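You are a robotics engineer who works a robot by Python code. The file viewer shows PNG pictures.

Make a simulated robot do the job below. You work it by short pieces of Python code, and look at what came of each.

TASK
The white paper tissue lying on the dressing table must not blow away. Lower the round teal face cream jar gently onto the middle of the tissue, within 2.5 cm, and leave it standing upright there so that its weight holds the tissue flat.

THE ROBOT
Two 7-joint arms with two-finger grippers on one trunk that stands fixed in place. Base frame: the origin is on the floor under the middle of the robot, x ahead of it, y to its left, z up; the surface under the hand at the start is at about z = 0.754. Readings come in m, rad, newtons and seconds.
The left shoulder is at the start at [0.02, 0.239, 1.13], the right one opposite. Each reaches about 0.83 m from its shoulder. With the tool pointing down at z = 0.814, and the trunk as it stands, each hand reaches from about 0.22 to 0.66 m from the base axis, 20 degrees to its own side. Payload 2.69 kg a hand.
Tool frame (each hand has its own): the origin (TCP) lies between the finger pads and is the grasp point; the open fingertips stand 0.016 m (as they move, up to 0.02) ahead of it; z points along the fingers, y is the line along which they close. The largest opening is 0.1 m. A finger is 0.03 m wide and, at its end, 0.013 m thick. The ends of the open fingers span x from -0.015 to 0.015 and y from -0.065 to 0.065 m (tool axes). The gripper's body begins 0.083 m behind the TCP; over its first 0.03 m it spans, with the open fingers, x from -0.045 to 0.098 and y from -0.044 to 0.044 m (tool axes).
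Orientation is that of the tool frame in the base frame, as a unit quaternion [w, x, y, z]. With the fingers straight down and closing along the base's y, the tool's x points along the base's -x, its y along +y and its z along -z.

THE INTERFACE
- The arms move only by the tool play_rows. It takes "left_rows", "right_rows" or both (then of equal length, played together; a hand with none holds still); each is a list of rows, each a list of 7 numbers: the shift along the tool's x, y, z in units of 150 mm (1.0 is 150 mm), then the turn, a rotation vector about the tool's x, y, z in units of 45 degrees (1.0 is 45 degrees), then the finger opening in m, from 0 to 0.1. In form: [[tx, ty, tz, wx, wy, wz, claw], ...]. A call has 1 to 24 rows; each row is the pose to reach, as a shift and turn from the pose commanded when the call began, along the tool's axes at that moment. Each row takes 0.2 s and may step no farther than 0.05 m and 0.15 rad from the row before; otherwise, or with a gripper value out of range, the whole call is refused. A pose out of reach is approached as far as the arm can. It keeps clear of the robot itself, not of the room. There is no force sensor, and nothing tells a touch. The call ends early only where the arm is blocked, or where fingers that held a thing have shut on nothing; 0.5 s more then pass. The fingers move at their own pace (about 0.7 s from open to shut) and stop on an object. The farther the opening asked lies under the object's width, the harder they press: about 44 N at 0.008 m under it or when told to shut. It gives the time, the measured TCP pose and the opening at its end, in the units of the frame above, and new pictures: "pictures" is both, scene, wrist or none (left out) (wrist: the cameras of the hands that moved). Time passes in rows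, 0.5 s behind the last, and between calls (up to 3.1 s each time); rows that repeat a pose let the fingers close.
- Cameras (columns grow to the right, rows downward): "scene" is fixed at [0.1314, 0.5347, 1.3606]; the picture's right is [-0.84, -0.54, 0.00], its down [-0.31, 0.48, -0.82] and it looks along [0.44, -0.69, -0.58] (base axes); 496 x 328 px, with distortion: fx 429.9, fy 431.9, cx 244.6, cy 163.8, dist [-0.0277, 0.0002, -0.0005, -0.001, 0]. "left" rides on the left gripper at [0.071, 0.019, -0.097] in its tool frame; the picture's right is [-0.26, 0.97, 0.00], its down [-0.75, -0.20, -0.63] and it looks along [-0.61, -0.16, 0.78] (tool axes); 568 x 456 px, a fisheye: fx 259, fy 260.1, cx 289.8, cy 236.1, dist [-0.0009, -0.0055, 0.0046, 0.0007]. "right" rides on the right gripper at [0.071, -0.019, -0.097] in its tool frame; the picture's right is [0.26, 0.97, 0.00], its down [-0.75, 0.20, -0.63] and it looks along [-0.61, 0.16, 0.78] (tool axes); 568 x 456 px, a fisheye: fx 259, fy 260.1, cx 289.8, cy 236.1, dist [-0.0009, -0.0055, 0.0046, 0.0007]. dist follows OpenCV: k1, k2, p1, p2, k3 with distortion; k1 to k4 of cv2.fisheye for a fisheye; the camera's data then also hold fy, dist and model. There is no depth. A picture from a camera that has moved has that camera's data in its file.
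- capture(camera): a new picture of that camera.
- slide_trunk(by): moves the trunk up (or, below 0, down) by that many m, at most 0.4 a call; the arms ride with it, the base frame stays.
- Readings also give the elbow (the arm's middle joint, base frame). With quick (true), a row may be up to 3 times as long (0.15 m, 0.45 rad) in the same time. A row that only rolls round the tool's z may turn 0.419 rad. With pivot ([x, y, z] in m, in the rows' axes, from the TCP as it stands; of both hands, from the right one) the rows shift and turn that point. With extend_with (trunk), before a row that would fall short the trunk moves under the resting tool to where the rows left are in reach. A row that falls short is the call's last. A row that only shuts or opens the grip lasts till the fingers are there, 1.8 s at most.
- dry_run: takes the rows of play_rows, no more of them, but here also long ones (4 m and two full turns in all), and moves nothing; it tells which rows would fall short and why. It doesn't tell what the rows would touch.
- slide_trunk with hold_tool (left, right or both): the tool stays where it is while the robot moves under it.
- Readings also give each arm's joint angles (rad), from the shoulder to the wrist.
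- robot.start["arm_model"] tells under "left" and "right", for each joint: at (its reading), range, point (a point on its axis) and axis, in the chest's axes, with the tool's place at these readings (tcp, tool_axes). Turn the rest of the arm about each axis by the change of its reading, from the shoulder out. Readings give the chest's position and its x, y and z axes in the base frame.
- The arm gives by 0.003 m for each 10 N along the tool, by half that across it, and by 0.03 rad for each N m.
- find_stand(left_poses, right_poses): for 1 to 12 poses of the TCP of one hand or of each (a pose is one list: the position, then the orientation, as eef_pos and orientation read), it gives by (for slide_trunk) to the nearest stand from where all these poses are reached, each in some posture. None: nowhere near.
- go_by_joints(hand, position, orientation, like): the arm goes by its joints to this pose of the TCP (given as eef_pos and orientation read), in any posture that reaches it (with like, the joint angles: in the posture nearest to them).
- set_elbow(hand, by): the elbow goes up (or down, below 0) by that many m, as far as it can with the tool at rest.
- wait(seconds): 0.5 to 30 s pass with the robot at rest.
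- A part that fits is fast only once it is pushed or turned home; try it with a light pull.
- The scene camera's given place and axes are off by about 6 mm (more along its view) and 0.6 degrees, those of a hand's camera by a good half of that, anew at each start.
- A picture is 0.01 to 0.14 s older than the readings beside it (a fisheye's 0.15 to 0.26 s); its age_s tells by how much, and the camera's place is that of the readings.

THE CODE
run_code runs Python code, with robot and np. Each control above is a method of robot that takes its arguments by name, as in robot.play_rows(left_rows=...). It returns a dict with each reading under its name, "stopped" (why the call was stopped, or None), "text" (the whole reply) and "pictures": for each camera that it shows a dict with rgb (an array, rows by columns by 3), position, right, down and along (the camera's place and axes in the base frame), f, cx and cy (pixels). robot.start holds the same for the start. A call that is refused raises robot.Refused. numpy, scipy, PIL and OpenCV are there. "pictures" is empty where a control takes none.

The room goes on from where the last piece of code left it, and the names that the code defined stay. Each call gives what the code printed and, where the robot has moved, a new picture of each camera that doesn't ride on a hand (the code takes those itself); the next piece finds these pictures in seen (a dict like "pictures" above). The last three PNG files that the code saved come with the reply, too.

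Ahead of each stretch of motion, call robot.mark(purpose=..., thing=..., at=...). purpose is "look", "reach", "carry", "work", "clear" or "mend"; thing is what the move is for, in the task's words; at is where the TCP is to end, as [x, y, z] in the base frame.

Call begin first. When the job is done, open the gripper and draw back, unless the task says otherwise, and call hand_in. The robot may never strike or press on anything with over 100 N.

Request:
begin()

```text
The code runs in /workdir/runs/start0.
time: 0.0
left_eef_pos: [0.5172, 0.2416, 1.0591]
left_orientation: [-0.001, 0.0, 1.0, 0.0]
left_grip_width: 0.0999
left_joint angles: [2.571, 0.024, 0.023, 1.484, -0.038, -1.072, 0.023]
left_elbow: [0.2185, 0.2479, 1.3855]
right_eef_pos: [0.4212, -0.0923, 1.0409]
right_orientation: [0.001, 0.0, 1.0, 0.0]
right_grip_width: 0.1001
right_joint angles: [2.723, -0.054, 0.417, 1.833, -0.166, -0.895, 0.506]
right_elbow: [0.1757, -0.2098, 1.4139]
trunk travel left (down, up): [-0.357, 0.333]
chest position: [0.0198, -0.0007, 1.13]
chest axes: [[0.9999, 0.0, -0.0173], [0.0, 1.0, 0.0], [0.0173, 0.0, 0.9999]]
at 0 s; pictures: scene
```

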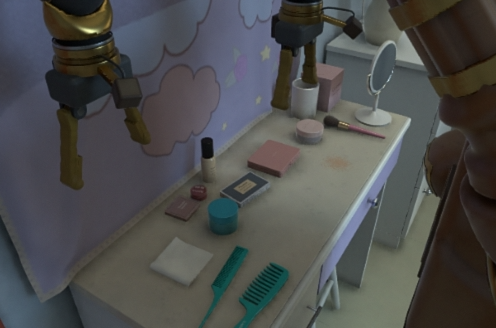

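```python
from PIL import Image
import cv2
print(robot.start.keys())
P={}
for c in ['scene','left','right']:
    r=robot.capture(camera=c)
    p=r['pictures'][c]; P[c]=p
    print(c,{k:v for k,v in p.items() if k!='rgb'})
    im=Image.fromarray(p['rgb']); im=im.resize((im.width*2,im.height*2),Image.LANCZOS); im.save(c+'.png')
print(robot.start['arm_model'])
```

```text
dict_keys(['stopped', 'text', 'time', 'left_eef_pos', 'left_orientation', 'left_grip_width', 'left_joint angles', 'left_elbow', 'right_eef_pos', 'right_orientation', 'right_grip_width', 'right_joint angles', 'right_elbow', 'trunk travel left (down, up)', 'chest position', 'chest axes', 'pictures', 'arm_model'])
scene {'position': array([0.1314, 0.5347, 1.3606]), 'right': array([-0.8416, -0.5401,  0.    ]), 'down': array([-0.3108,  0.4842, -0.8179]), 'along': array([ 0.4418, -0.6883, -0.5754]), 'f': 429.9, 'cx': 244.6, 'cy': 163.8, 'fy': 431.9, 'dist': array([-0.0277,  0.0002, -0.0005, -0.001 ,  0.    ]), 'model': 'radial', 'age_s': 0.09}
left {'position': array([0.4469, 0.2598, 1.1563]), 'right': array([ 2.581e-01,  9.662e-01, -1.000e-04]), 'down': array([ 0.7512, -0.2005,  0.629 ]), 'along': array([ 0.6077, -0.1624, -0.7775]), 'f': 259.0, 'cx': 289.8, 'cy': 236.1, 'fy': 260.1, 'dist': array([-0.0009, -0.0055,  0.0046,  0.0007]), 'model': 'fisheye', 'age_s': 0.22}
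right {'position': array([ 0.3505, -0.1124,  1.1373]), 'right': array([-0.2561,  0.9667, -0.0017]), 'down': array([0.7516, 0.2003, 0.6284]), 'along': array([ 0.6078,  0.1596, -0.7779]), 'f': 259.0, 'cx': 289.8, 'cy': 236.1, 'fy': 260.1, 'dist': array([-0.0009, -0.0055,  0.0046,  0.0007]), 'model': 'fisheye', 'age_s': 0.213}
{'left': {'at': [2.57087, 0.02513, 0.02217, 1.48405, -0.03752, -1.07146, 0.02251], 'range': [[-1.15192, 2.96706], [-0.40143, 2.56563], [-2.56563, 2.56563], [0.03491, 2.51327], [-2.86234, 2.86234], [-2.00713, 2.00713], [-3.00197, 3.00197]], 'point': [[0.0004, 0.1698, 0.0004], [0.0004, 0.2388, 0.0004], [0.0513, 0.2412, 0.0827], [0.195, 0.2462, 0.2591], [0.2934, 0.2451, 0.2427], [0.4741, 0.2411, 0.1517], [0.4759, 0.2411, 0.0968]], 'axis': [[0.0, -1.0, 0.0], [-0.8507, 0.0, 0.5256], [-0.5255, -0.0251, -0.8504], [0.0057, 0.9994, -0.033], [-0.8931, 0.0199, 0.4494], [-0.0226, -0.9997, -0.0005], [-0.0332, 0.0002, 0.9994]], 'slides': [False, False, False, False, False, False, False], 'tcp': [0.4809, 0.2411, -0.0531], 'tool_axes': [[-0.9994, 0.0001, -0.0332], [0.0001, 1.0, -0.0002], [0.0332, -0.0002, -0.9994]]}, 'right': {'at': [2.72306, -0.05341, 0.41783, 1.83242, -0.16511, -0.89605, 0.50632], 'range': [[-1.15192, 2.96706], [-0.40143, 2.56563], [-2.56563, 2.56563], [0.03491, 2.51327], [-2.86234, 2.86234], [-2.00713, 2.00713], [-3.00197, 3.00197]], 'point': [[0.0004, -0.1698, 0.0004], [0.0004, -0.2388, 0.0004], [0.0382, -0.2337, 0.0893], [0.1508, -0.2096, 0.2856], [0.2354, -0.1691, 0.2517], [0.3778, -0.0927, 0.1299], [0.3796, -0.0928, 0.0749]], 'axis': [[0.0, -1.0, 0.0], [0.9206, 0.0, -0.3906], [0.39, 0.0534, 0.9193], [-0.3925, 0.9127, 0.1136], [0.7037, 0.3776, -0.6018], [0.4846, -0.8746, 0.0179], [0.0338, -0.0017, -0.9994]], 'slides': [False, False, False, False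, False, False, False], 'tcp': [0.3847, -0.093, -0.075], 'tool_axes': [[-0.9994, 0.0, -0.0338], [0.0001, 1.0, -0.0017], [0.0338, -0.0017, -0.9994]]}}
at 0 s; pictures: scene.png, left.png, right.png
```

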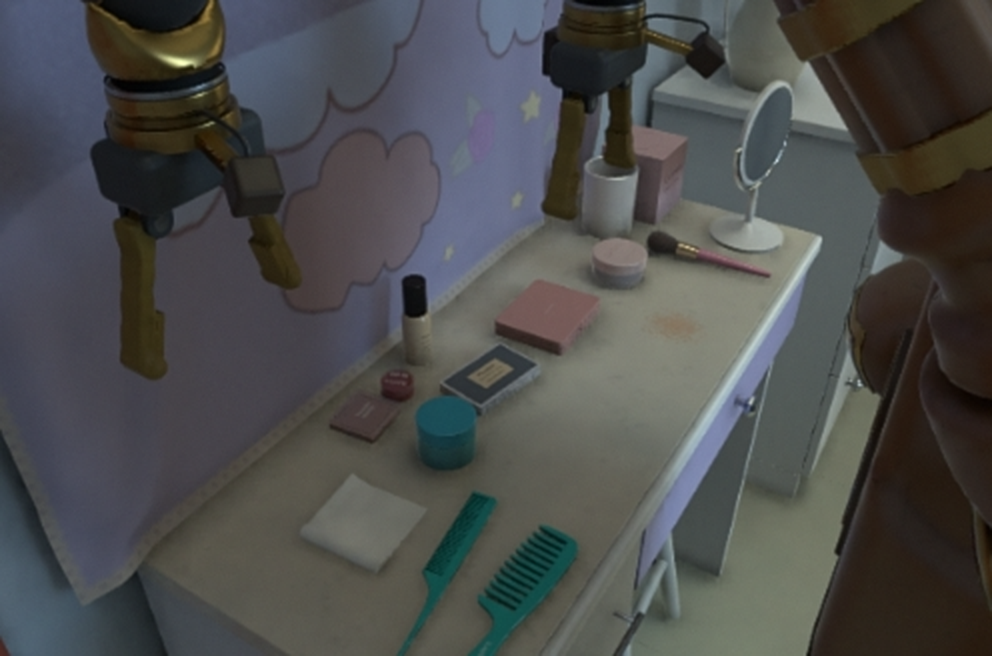

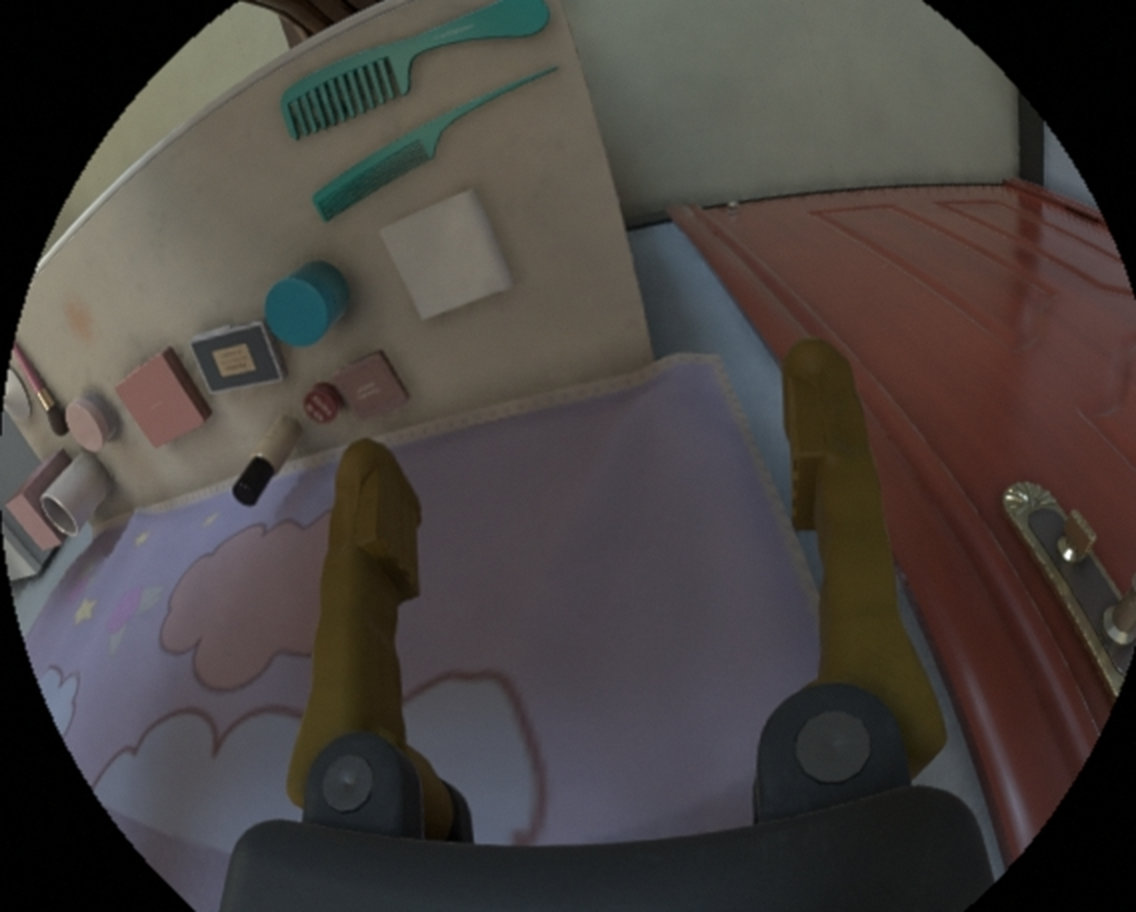

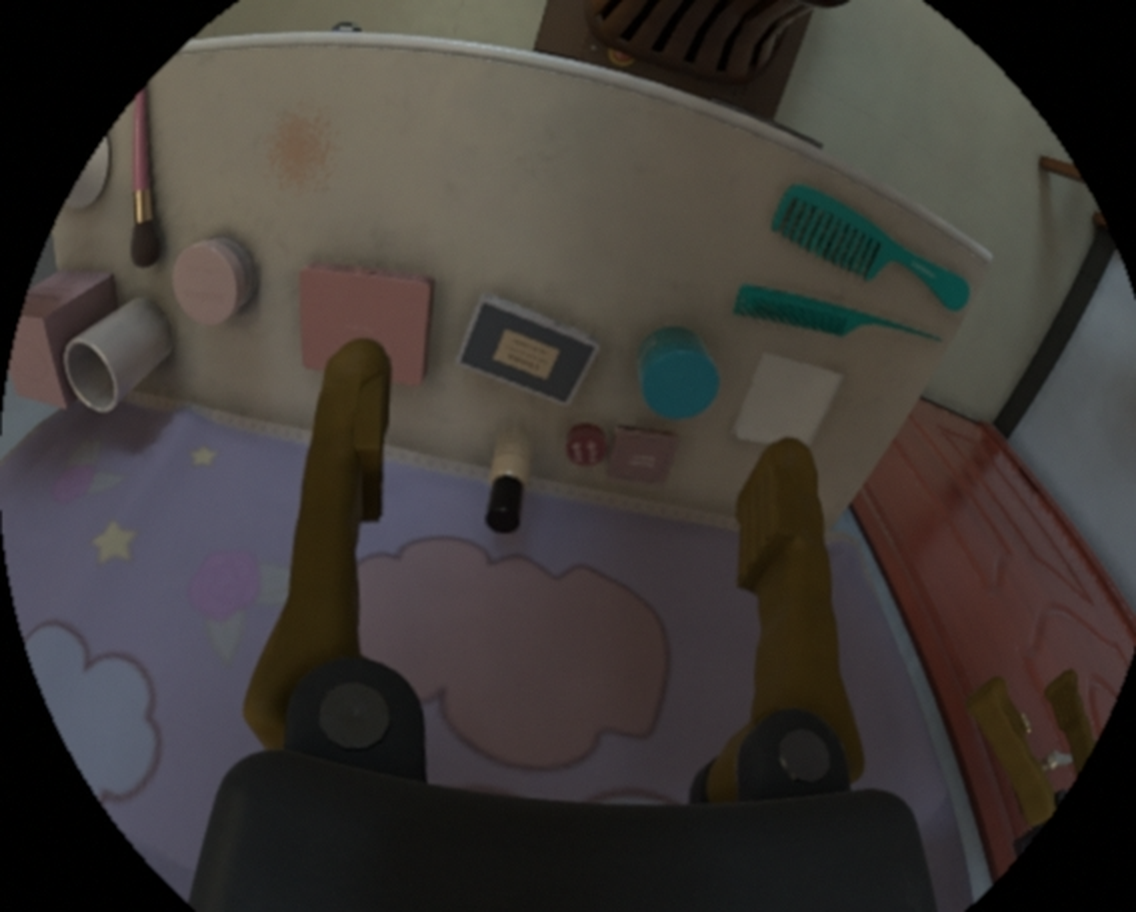

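```python
def ray(p,u,v):
    K=np.array([[p['f'],0,p['cx']],[0,p['fy'],p['cy']],[0,0,1.]])
    pt=np.array([[[u,v]]],float)
    if p['model']=='fisheye': n=cv2.fisheye.undistortPoints(pt,K,np.array(p['dist'],float))[0,0]
    else: n=cv2.undistortPoints(pt,K,np.array(p['dist'],float))[0,0]
    d=n[0]*p['right']+n[1]*p['down']+p['along']; return d/np.linalg.norm(d)
def onz(p,u,v,z):
    d=ray(p,u,v); o=np.array(p['position']); return o+d*(z-o[2])/d[2]
def proj(p,X):
    X=np.atleast_2d(X)-p['position']
    c=np.stack([X@p['right'],X@p['down'],X@p['along']],1)
    K=np.array([[p['f'],0,p['cx']],[0,p['fy'],p['cy']],[0,0,1.]])
    if p['model']=='fisheye': return cv2.fisheye.projectPoints(c[None],np.zeros(3),np.zeros(3),K,np.array(p['dist'],float))[0].reshape(-1,2)
    return cv2.projectPoints(c,np.zeros(3),np.zeros(3),K,np.array(p['dist'],float))[0].reshape(-1,2)
def tri(obs):
    A=np.zeros((3,3));b=np.zeros(3)
    for p,u,v in obs:
        d=ray(p,u,v);M=np.eye(3)-np.outer(d,d);A+=M;b+=M@p['position']
    X=np.linalg.solve(A,b)
    return X,[np.round(proj(p,X)[0]-[u,v],1) for p,u,v in obs]
def crop(p,x0,y0,w,h,s,name,pts=None):
    a=p['rgb'][y0:y0+h,x0:x0+w]
    a=np.clip(a.astype(float)*1.5,0,255).astype(np.uint8)
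    a=cv2.resize(a,None,fx=s,fy=s,interpolation=cv2.INTER_CUBIC)
    if pts is not None:
        for u,v in pts: cv2.circle(a,(int(round((u-x0+.5)*s-.5)),int(round((v-y0+.5)*s-.5))),1,(255,0,0),-1)
    Image.fromarray(a).save(name)
crop(P['scene'],140,170,130,130,8,'a.png')
crop(P['left'],125,80,140,130,8,'b.png')
crop(P['right'],295,140,140,110,8,'c.png')
```

```text
at 0 s; pictures: a.png, b.png, c.png
```

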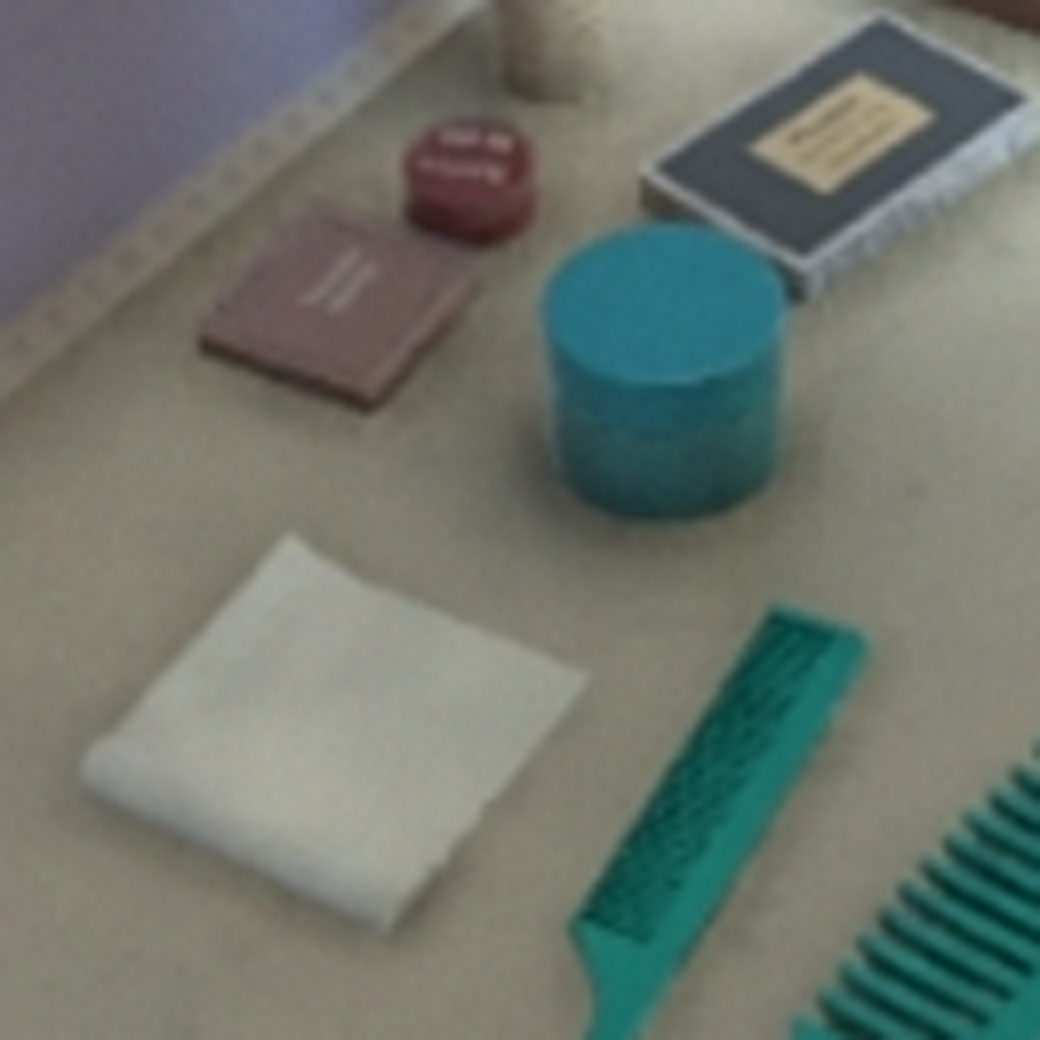

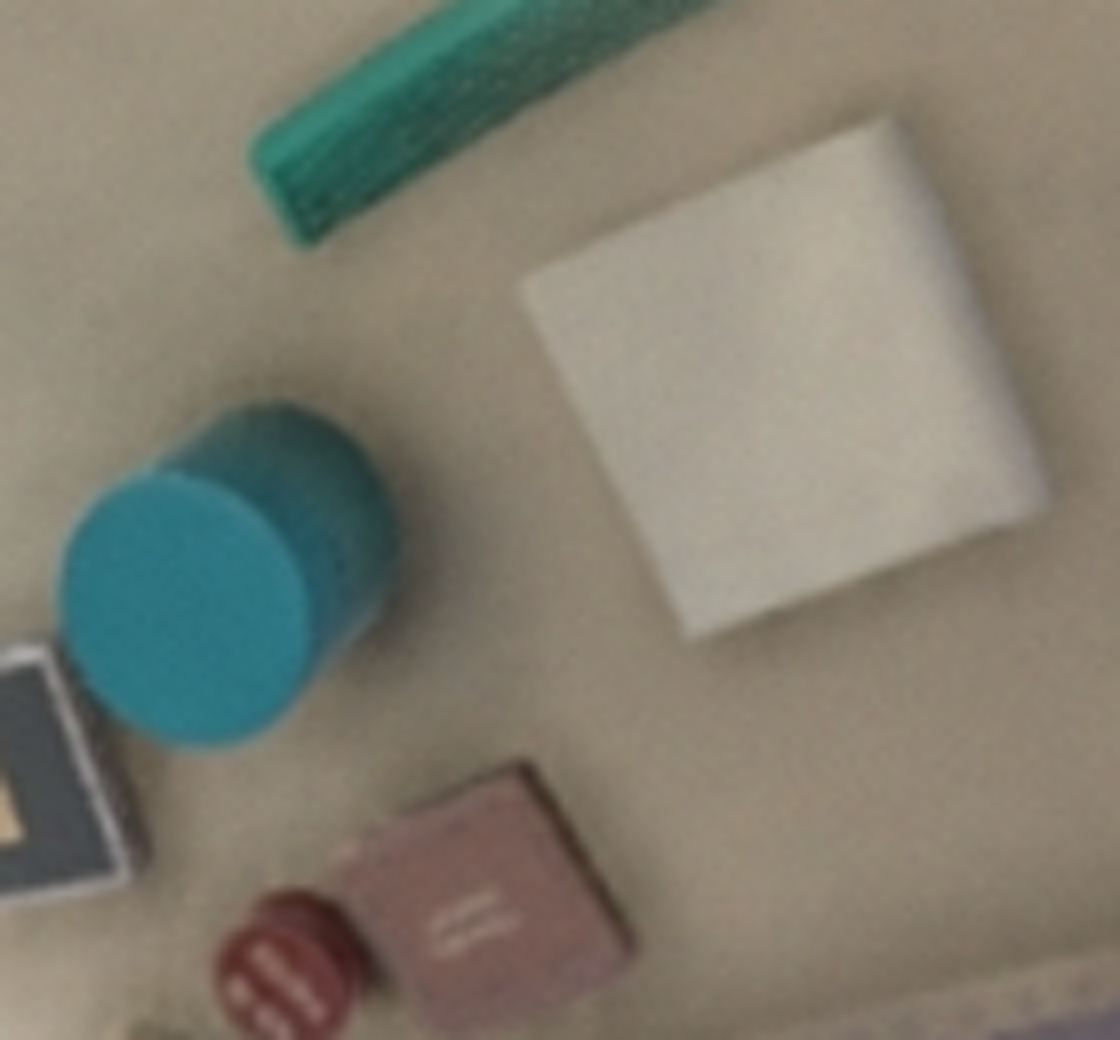

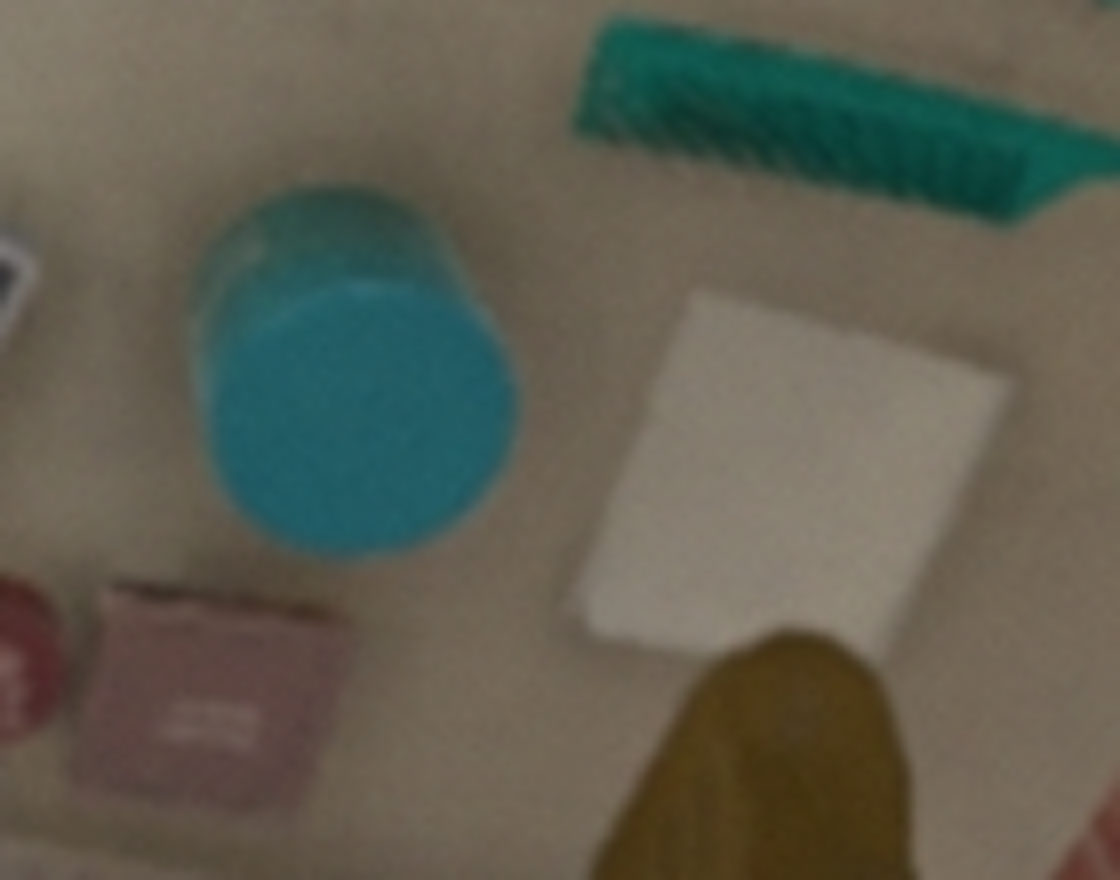

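```python
def S(x,y): return (P['scene'],140+(x+.5)/8-.5,170+(y+.5)/8-.5)
def L(x,y): return (P['left'],125+(x+.5)/8-.5,80+(y+.5)/8-.5)
def Rr(x,y): return (P['right'],295+(x+.5)/8-.5,140+(y+.5)/8-.5)
np.set_printoptions(precision=4,suppress=True)
F={'lid':[S(665,303),L(186,610),Rr(365,422)],
't1':[S(590,675),L(520,283),Rr(697,288)],
't2':[S(290,533),L(690,641),Rr(580,630)],
't3':[S(80,770),L(1050,508)],
't4':[S(388,930),L(893,115),Rr(1014,378)],
'comb':[S(775,602),L(305,250),Rr(573,133)],
'comb2':[S(570,928),Rr(1012,226)],
'pal1':[S(372,397),L(520,770),Rr(352,625)],
'pal2':[S(198,335),L(628,955),Rr(295,815)],
'red':[S(468,158),L(285,985)],
'box':[S(805,270),L(47,650),Rr(37,262)],
'box2':[S(642,175),L(130,882)],
}
for k,o in F.items():
    print(k,*tri(o))
    print('    ',[onz(*q,0.754)[:2] for q in o])
```

```text
lid [0.5136 0.0103 0.7992] [array([2.5, 0.1]), array([1.8, 2. ]), array([1. , 0.3])]
     [array([ 0.5492, -0.0293]), array([ 0.5172, -0.0228]), array([0.5353, 0.0249])]
t1 [0.4847 0.0854 0.7516] [array([2.5, 0.1]), array([1.6, 1.9]), array([0.8, 0.3])]
     [array([0.4875, 0.0895]), array([0.4805, 0.085 ]), array([0.4837, 0.0826])]
t2 [0.5694 0.0928 0.7587] [array([2.7, 0.3]), array([1.9, 2.1]), array([0.6, 0.1])]
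     [array([0.5778, 0.0917]), array([0.5662, 0.0891]), array([0.5722, 0.0941])]
t3 [0.5631 0.1763 0.7583] [array([ 2.2, -0.4]), array([2.2, 0.9])]
     [array([0.5688, 0.1767]), array([0.5617, 0.1724])]
t4 [0.4791 0.1697 0.7511] [array([ 2.3, -0.2]), array([1.9, 1.8]), array([ 0.6, -0.1])]
     [array([0.4806, 0.174 ]), array([0.4752, 0.1685]), array([0.4787, 0.1665])]
comb [0.4595 0.0442 0.7544] [array([2.3, 0.1]), array([1.4, 2.1]), array([1.1, 0.1])]
     [array([0.4637, 0.0462]), array([0.4551, 0.043 ]), array([0.46  , 0.0425])]
comb2 [0.4479 0.1497 0.7503] [array([0.6, 0.4]), array([-0.1,  0.7])]
     [array([0.4474, 0.152 ]), array([0.4457, 0.1467])]
pal1 [0.5852 0.0415 0.7562] [array([2.6, 0.3]), array([1.8, 1.6]), array([0.5, 0.5])]
     [array([0.5919, 0.0421]), array([0.5818, 0.0383]), array([0.5856, 0.0411])]
pal2 [0.6378 0.0474 0.7579] [array([ 3. , -0.2]), array([2.7, 2.2]), array([ 0.6, -0.4])]
     [array([0.646 , 0.0482]), array([0.6338, 0.0423]), array([0.642 , 0.0482])]
red [ 0.5968 -0.0131  0.7964] [array([ 1.2, -1. ]), array([ 1.8, -0.3])]
     [array([ 0.6318, -0.05  ]), array([ 0.6138, -0.0495])]
box [ 0.5137 -0.0531  0.7655] [array([ 2.4, -0.2]), array([1.8, 1.5]), array([0.9, 0.3])]
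     [array([ 0.5251, -0.0609]), array([ 0.5115, -0.0644]), array([ 0.5186, -0.0529])]
box2 [ 0.5652 -0.0475  0.7825] [array([ 1.3, -1.4]), array([ 2.1, -0.6])]
     [array([ 0.586 , -0.0704]), array([ 0.5737, -0.0764])]
at 0 s; pictures: none, as the robot has not moved
```

```python
from scipy.optimize import least_squares
from scipy.spatial.transform import Rotation as Ro
def adj(p,d):
    q=dict(p); R=Ro.from_rotvec(d[3:]).as_matrix()
    q['position']=p['position']+d[:3]
    for k in['right','down','along']: q[k]=R@p[k]
    return q
names=['lid','t1','t2','t3','t4','comb','comb2','pal1','pal2','box','box2','red']
cams=['scene','left','right']
def cam_of(p): return [i for i,c in enumerate(cams) if P[c] is p][0]
def res(x):
    D=x[:18].reshape(3,6);X=x[18:].reshape(-1,3);C=[adj(P[c],D[i]) for i,c in enumerate(cams)]
    r=[]
    for n,Xi in zip(names,X):
        for p,u,v in F[n]: r+=list((proj(C[cam_of(p)],Xi)[0]-[u,v])/0.5)
    for i,s in enumerate([1,.6,.6]): r+=list(D[i,:3]/(0.004*s))+list(D[i,3:]/(0.007*s))
    r.append((X[1,2]-0.756)/0.002); r.append((X[5,2]-0.757)/0.002)
    return np.array(r)
x0=np.r_[np.zeros(18),np.concatenate([tri(F[n])[0] for n in names])]
s=least_squares(res,x0,x_scale=0.01); print(s.cost); D=s.x[:18].reshape(3,6); print(D)
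XX=dict(zip(names,s.x[18:].reshape(-1,3)))
for k,v in XX.items(): print(k,v)
C={c:adj(P[c],D[i]) for i,c in enumerate(cams)}
print('tissue',np.mean([XX[k] for k in['t1','t2','t3','t4']],0))
def circ(c,r,z,n=60):
    a=np.linspace(0,2*np.pi,n); return np.c_[c[0]+r*np.cos(a),c[1]+r*np.sin(a),np.full(n,z)]
pts=np.r_[circ(XX['lid'],0.0305,XX['lid'][2]),circ(XX['lid'],0.0295,0.754)]
crop(P['scene'],140,170,130,130,8,'a.png',proj(C['scene'],pts))
crop(P['left'],125,80,140,130,8,'b.png',proj(C['left'],pts))
crop(P['right'],295,140,140,110,8,'c.png',proj(C['right'],pts))

def quatR(q): return Ro.from_quat([q[1],q[2],q[3],q[0]])
Rdown=Ro.from_matrix(np.diag([-1.,1,-1]))
def Ryaw(deg): return Ro.from_euler('z',deg,degrees=True)*Rdown
def rows_from(p0,R0,poses):
    return [list(map(float,np.r_[R0.inv().apply(p-p0)/0.15,(R0.inv()*R).as_rotvec()/(np.pi/4),g])) for p,R,g in poses]
p0=np.array(robot.start['left_eef_pos']);R0=quatR(robot.start['left_orientation'])
pre=np.array([0.512,0.014,0.85]);YAW=-35
N=12;poses=[]
for i in range(1,N+1):
    t=i/N; s_=t*t*(3-2*t)
    c1=np.array([0.516,0.06,0.92])
    p=(1-s_)**2*p0+2*s_*(1-s_)*c1+s_**2*pre
    poses.append((p,Ryaw(YAW*s_),0.09))
rows=rows_from(p0,R0,poses)
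print(robot.dry_run(left_rows=rows+rows_from(p0,R0,[(np.array([0.512,0.011,0.786]),Ryaw(YAW),0.09),(np.array([0.512,0.011,0.83]),Ryaw(YAW),0.09),(np.array([0.524,0.131,0.83]),Ryaw(YAW),0.09),(np.array([0.524,0.131,0.786]),Ryaw(YAW),0.09)]))['text'])
```

```text
7.2859498452430635
[[ 0.0005 -0.0016 -0.0011 -0.0026  0.0015 -0.0085]
 [ 0.0009 -0.0004  0.0009 -0.     -0.0015  0.002 ]
 [-0.0011  0.0009  0.0008  0.0011  0.0007  0.0022]]
lid [0.511  0.0097 0.802 ]
t1 [0.4822 0.0845 0.755 ]
t2 [0.566  0.0919 0.7627]
t3 [0.5626 0.1725 0.7573]
t4 [0.4768 0.1683 0.7545]
comb [0.4573 0.0434 0.7571]
comb2 [0.443  0.1476 0.7558]
pal1 [0.5816 0.041  0.7602]
pal2 [0.6334 0.0469 0.7625]
box [ 0.511  -0.0534  0.7685]
box2 [ 0.5734 -0.0689  0.7633]
red [ 0.6059 -0.032   0.7788]
tissue [0.5219 0.1293 0.7574]
every row is in reach
at 0 s; pictures: scene, a.png, b.png, c.png
```

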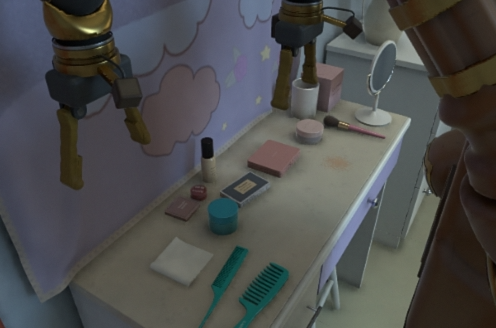

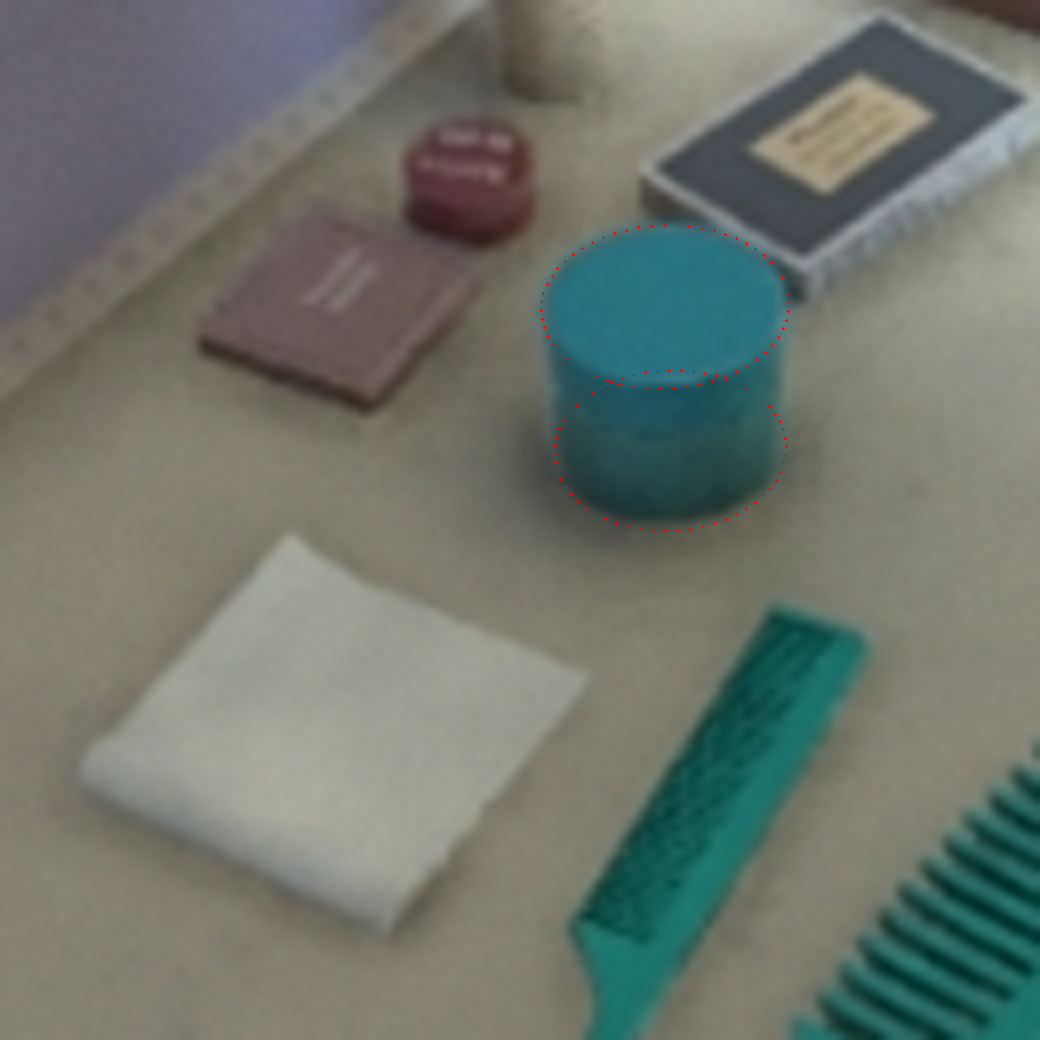

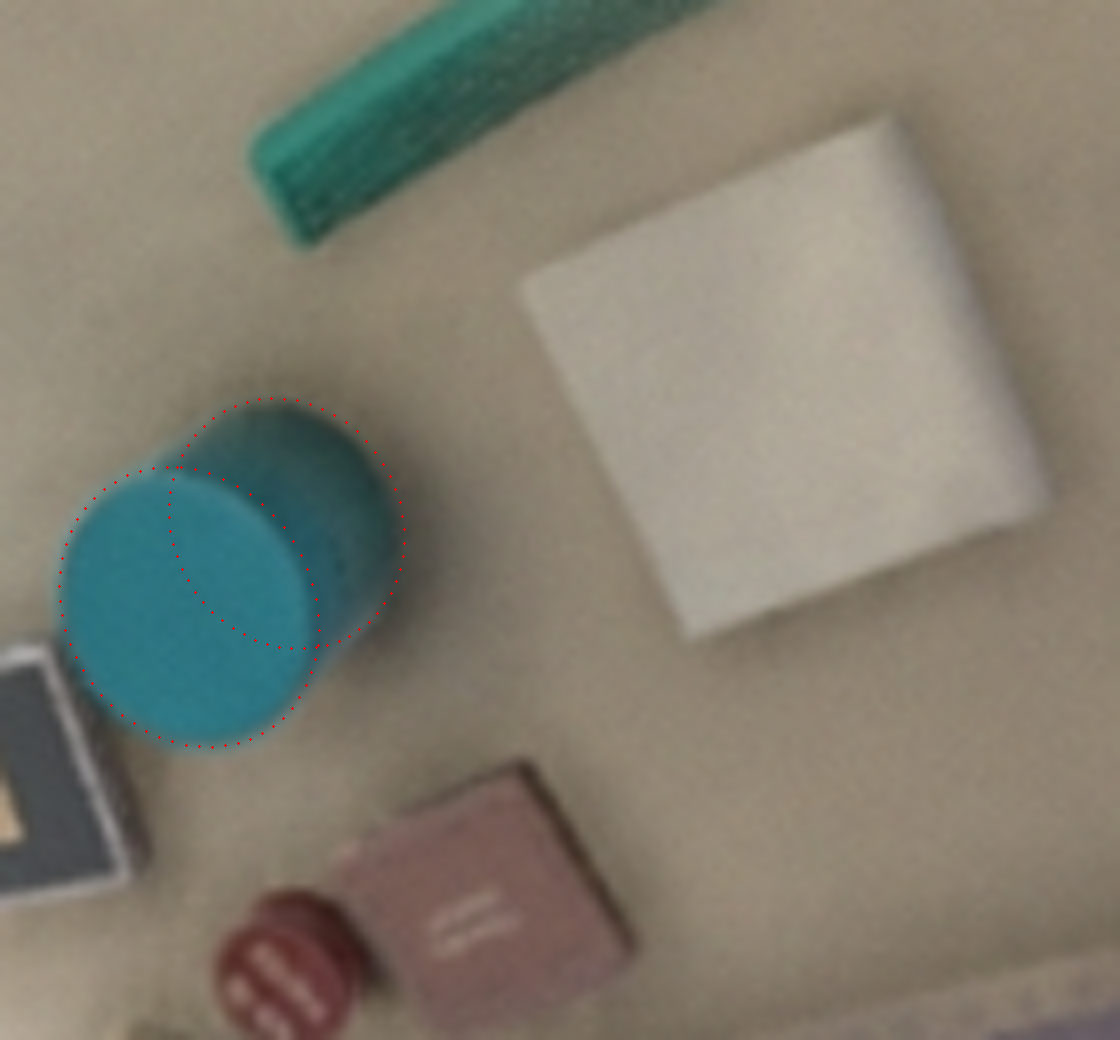

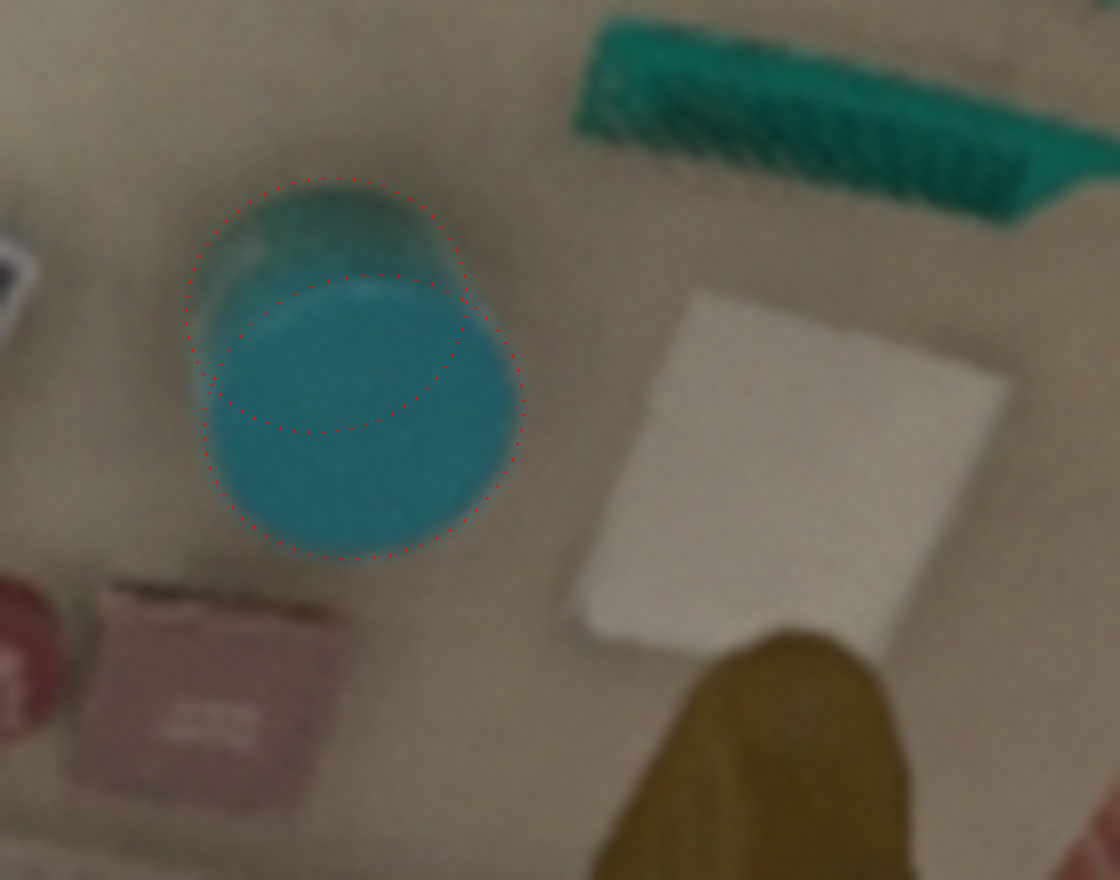

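```python
pre=np.array([0.511,0.011,0.845])
N=12;poses=[]
for i in range(1,N+1):
    t=i/N; s_=t*t*(3-2*t)
    c1=np.array([0.516,0.07,0.915])
    p=(1-s_)**2*p0+2*s_*(1-s_)*c1+s_**2*pre
    poses.append((p,Ryaw(YAW*s_),0.09))
print(np.linalg.norm(np.diff([p0]+[q[0] for q in poses],axis=0),axis=1))
robot.mark(purpose='reach',thing='round teal face cream jar',at=[0.511,0.010,0.786])
r=robot.play_rows(left_rows=rows_from(p0,R0,poses),pictures='wrist')
cmd=poses[-1]
print(r['text'])
W1=r['pictures']['left']; r1=r
def save2(p,name,pts=None): crop(p,0,0,p['rgb'].shape[1],p['rgb'].shape[0],2,name,pts)
save2(W1,'a.png',proj(W1,np.r_[pts,[XX[k] for k in names]]))
```

```text
[0.0088 0.0237 0.0343 0.0404 0.0425 0.041  0.0369 0.0311 0.0245 0.0175
 0.0106 0.0037]
time: 3.6
left_eef_pos: [0.5104, 0.0112, 0.8459]
left_orientation: [-0.001, 0.301, 0.954, -0.002]
left_grip_width: 0.0899
left_joint angles: [2.061, -0.269, 0.389, 1.304, -0.326, -0.764, 0.044]
left_elbow: [0.3027, 0.1426, 1.2501]
right_eef_pos: [0.4222, -0.0921, 1.0408]
right_orientation: [0.0, 0.0, 1.0, 0.0]
right_grip_width: 0.1001
right_joint angles: [2.721, -0.054, 0.417, 1.834, -0.166, -0.892, 0.506]
right_elbow: [0.176, -0.209, 1.4122]
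left joints allow a turn about the tool's z of: [3.316, -0.349]
trunk travel left (down, up): [-0.357, 0.333]
chest position: [0.0198, -0.0001, 1.1308]
chest axes: [[0.9999, 0.0, -0.0173], [0.0, 1.0, 0.0], [0.0173, 0.0, 0.9999]]
at 4 s; pictures: scene, a.png
```

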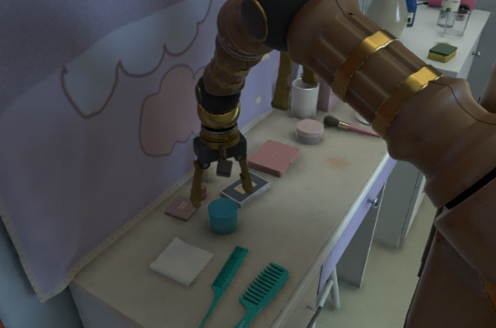

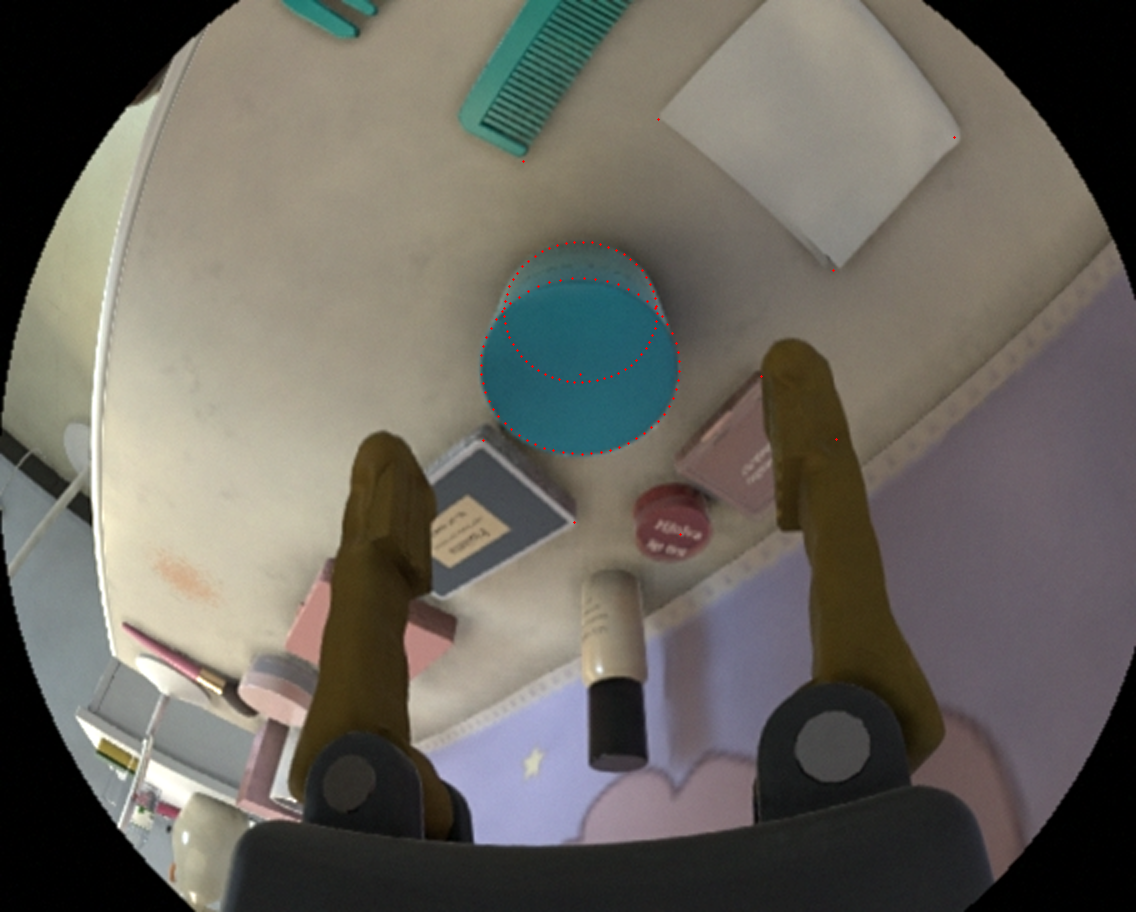

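```python
G=np.array([0.511,0.010,0.785]);RG=Ryaw(YAW)
poses=[(cmd[0]+(G-cmd[0])*s_,RG,g) for s_,g in [(.2,.09),(.52,.09),(.8,.086),(.95,.082),(1,.078),(1,.053)]]
robot.mark(purpose='reach',thing='round teal face cream jar',at=G.tolist())
r=robot.play_rows(left_rows=rows_from(cmd[0],cmd[1],poses),pictures='both')
cmd=poses[-1]; r2=r
print(r['text'],r['stopped'])
W2=r['pictures']['left']
save2(W2,'a.png',proj(W2,np.r_[pts,[XX[k] for k in names]]))
crop(r['pictures']['scene'],140,170,130,130,8,'b.png',proj(C['scene'],pts))
```

```text
time: 6.1
left_eef_pos: [0.5101, 0.0089, 0.7857]
left_orientation: [-0.001, 0.3, 0.954, -0.002]
left_grip_width: 0.0613
left_joint angles: [1.911, -0.286, 0.361, 1.227, -0.394, -0.705, 0.08]
left_elbow: [0.3172, 0.1395, 1.205]
right_eef_pos: [0.4223, -0.0921, 1.0408]
right_orientation: [0.0, 0.0, 1.0, 0.0]
right_grip_width: 0.1001
right_joint angles: [2.721, -0.054, 0.417, 1.834, -0.166, -0.894, 0.506]
right_elbow: [0.176, -0.209, 1.4122]
left joints allow a turn about the tool's z of: [3.316, -0.349]
trunk travel left (down, up): [-0.357, 0.333]
chest position: [0.02, -0.0001, 1.1306]
chest axes: [[0.9998, 0.0, -0.0174], [0.0, 1.0, 0.0], [0.0174, 0.0, 0.9998]] None
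at 6 s; pictures: scene, a.png, b.png
```

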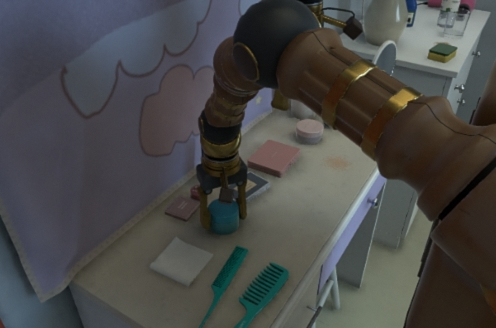

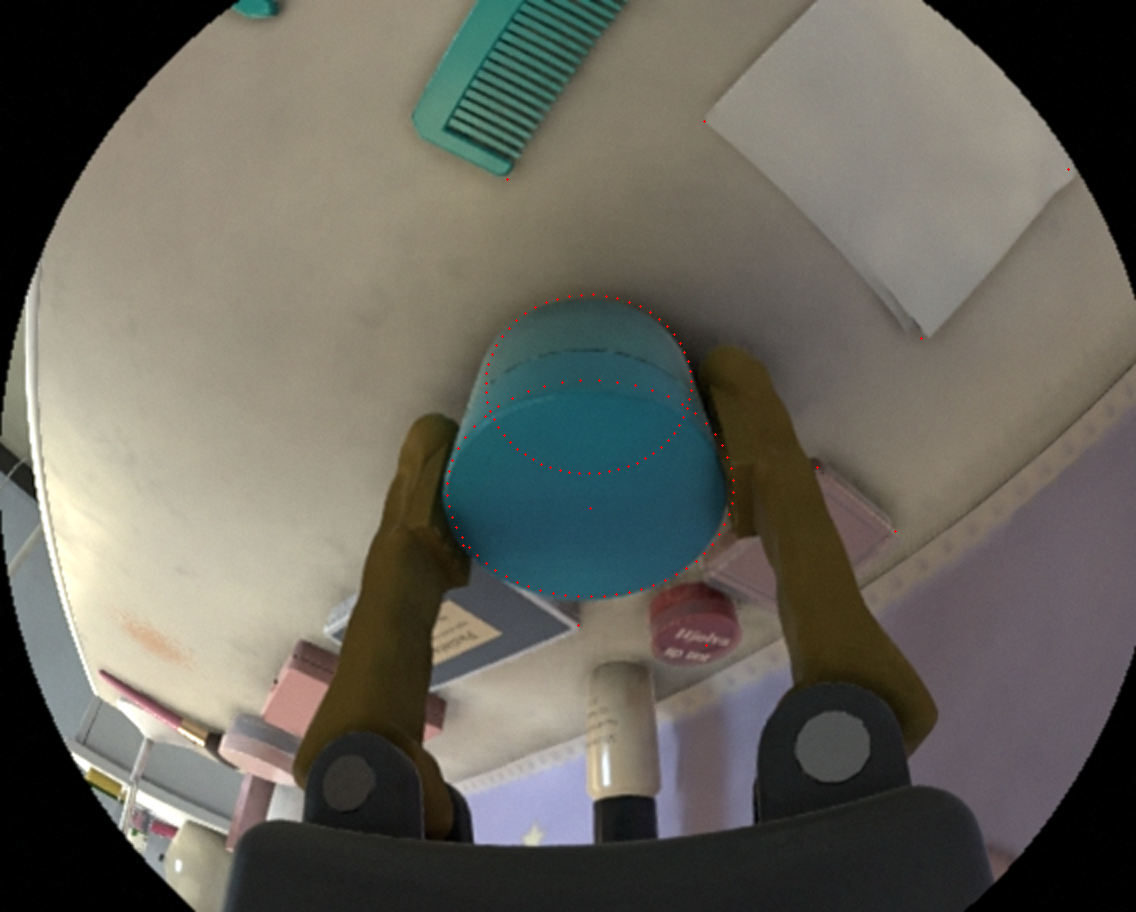

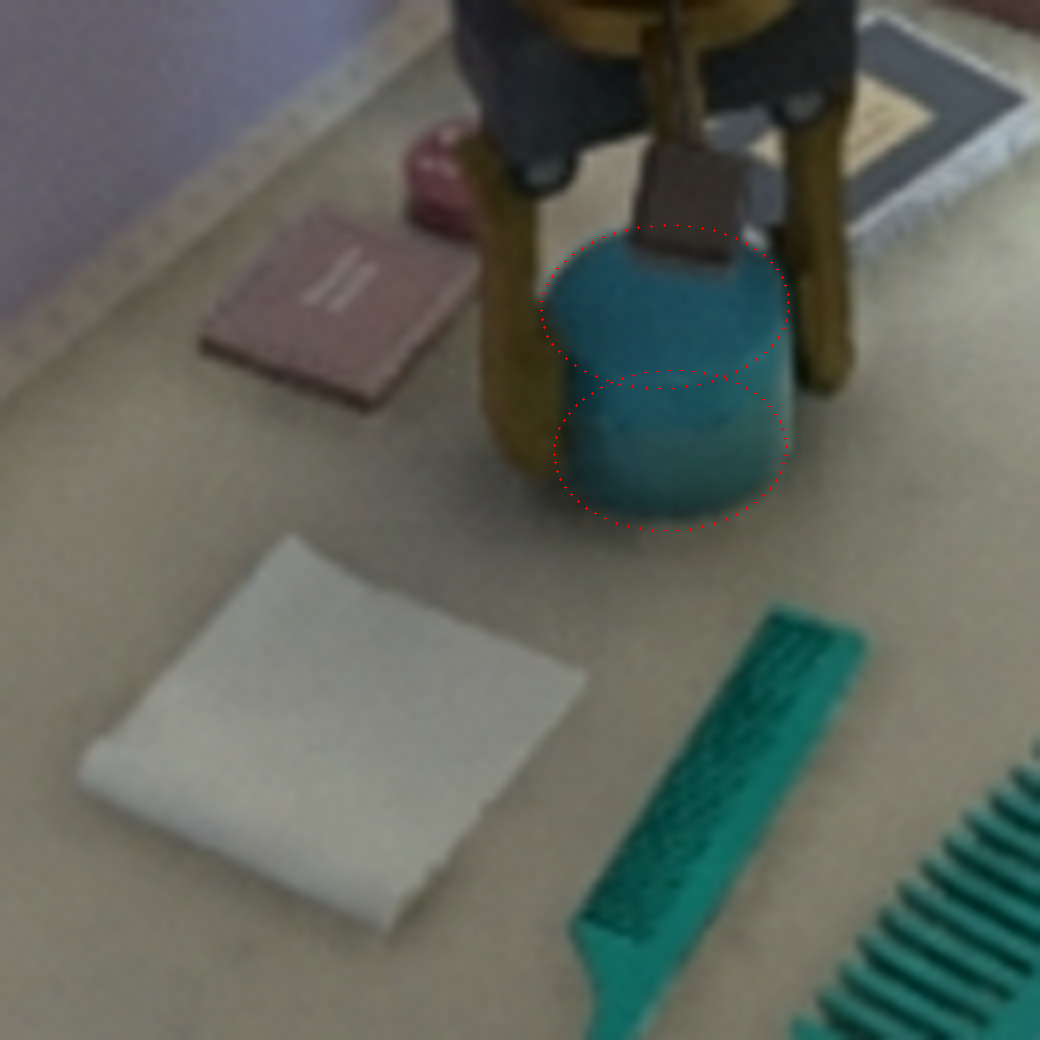

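```python
T=np.array([0.5225,0.1305,0.801])
b=[G,G+[0,0,0.06],T+[0,0,0.04],T]
N=11;poses=[]
for i in range(1,N+1):
    t=i/N; u=0.5*t+0.5*t*t*(3-2*t)
    p=(1-u)**3*b[0]+3*u*(1-u)**2*b[1]+3*u*u*(1-u)*b[2]+u**3*b[3]
    poses.append((p,RG,0.053))
robot.mark(purpose='carry',thing='round teal face cream jar',at=[0.5225,0.1305,0.786])
r=robot.play_rows(left_rows=rows_from(cmd[0],cmd[1],poses),pictures='both')
cmd=poses[-1]; r3=r
print(r['text'],r['stopped'])
W3=r['pictures']['left']
tc=np.mean([XX[k] for k in['t1','t2','t3','t4']],0)
e=np.array(r['left_eef_pos']);dz=e[2]-r2['left_eef_pos'][2]
pts3=np.r_[circ(e,0.0305,0.802+dz),circ(e,0.0295,0.755+dz),[XX[k] for k in['t1','t2','t3','t4']]]
save2(W3,'a.png',proj(W3,pts3))
crop(r['pictures']['scene'],125,190,130,130,8,'b.png',proj(C['scene'],pts3))
q=robot.capture(camera='right')['pictures']['right']
crop(q,325,140,140,110,8,'c.png',proj(adj(q,D[2]),pts3))
```

```text
time: 8.8
left_eef_pos: [0.5215, 0.1294, 0.8009]
left_orientation: [0.001, 0.301, 0.954, -0.001]
left_grip_width: 0.0613
left_joint angles: [1.998, -0.042, 0.291, 1.417, -0.438, -0.621, -0.087]
left_elbow: [0.3237, 0.2167, 1.2388]
right_eef_pos: [0.4224, -0.0921, 1.0408]
right_orientation: [0.0, 0.0, 1.0, 0.0]
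right_grip_width: 0.1001
right_joint angles: [2.721, -0.054, 0.417, 1.834, -0.166, -0.892, 0.506]
right_elbow: [0.176, -0.209, 1.4122]
left joints allow a turn about the tool's z of: [3.316, -2.094]
trunk travel left (down, up): [-0.357, 0.333]
chest position: [0.02, -0.0001, 1.1306]
chest axes: [[0.9998, 0.0, -0.0175], [0.0, 1.0, 0.0], [0.0175, 0.0, 0.9998]] None
at 9 s; pictures: scene, a.png, b.png, c.png
```

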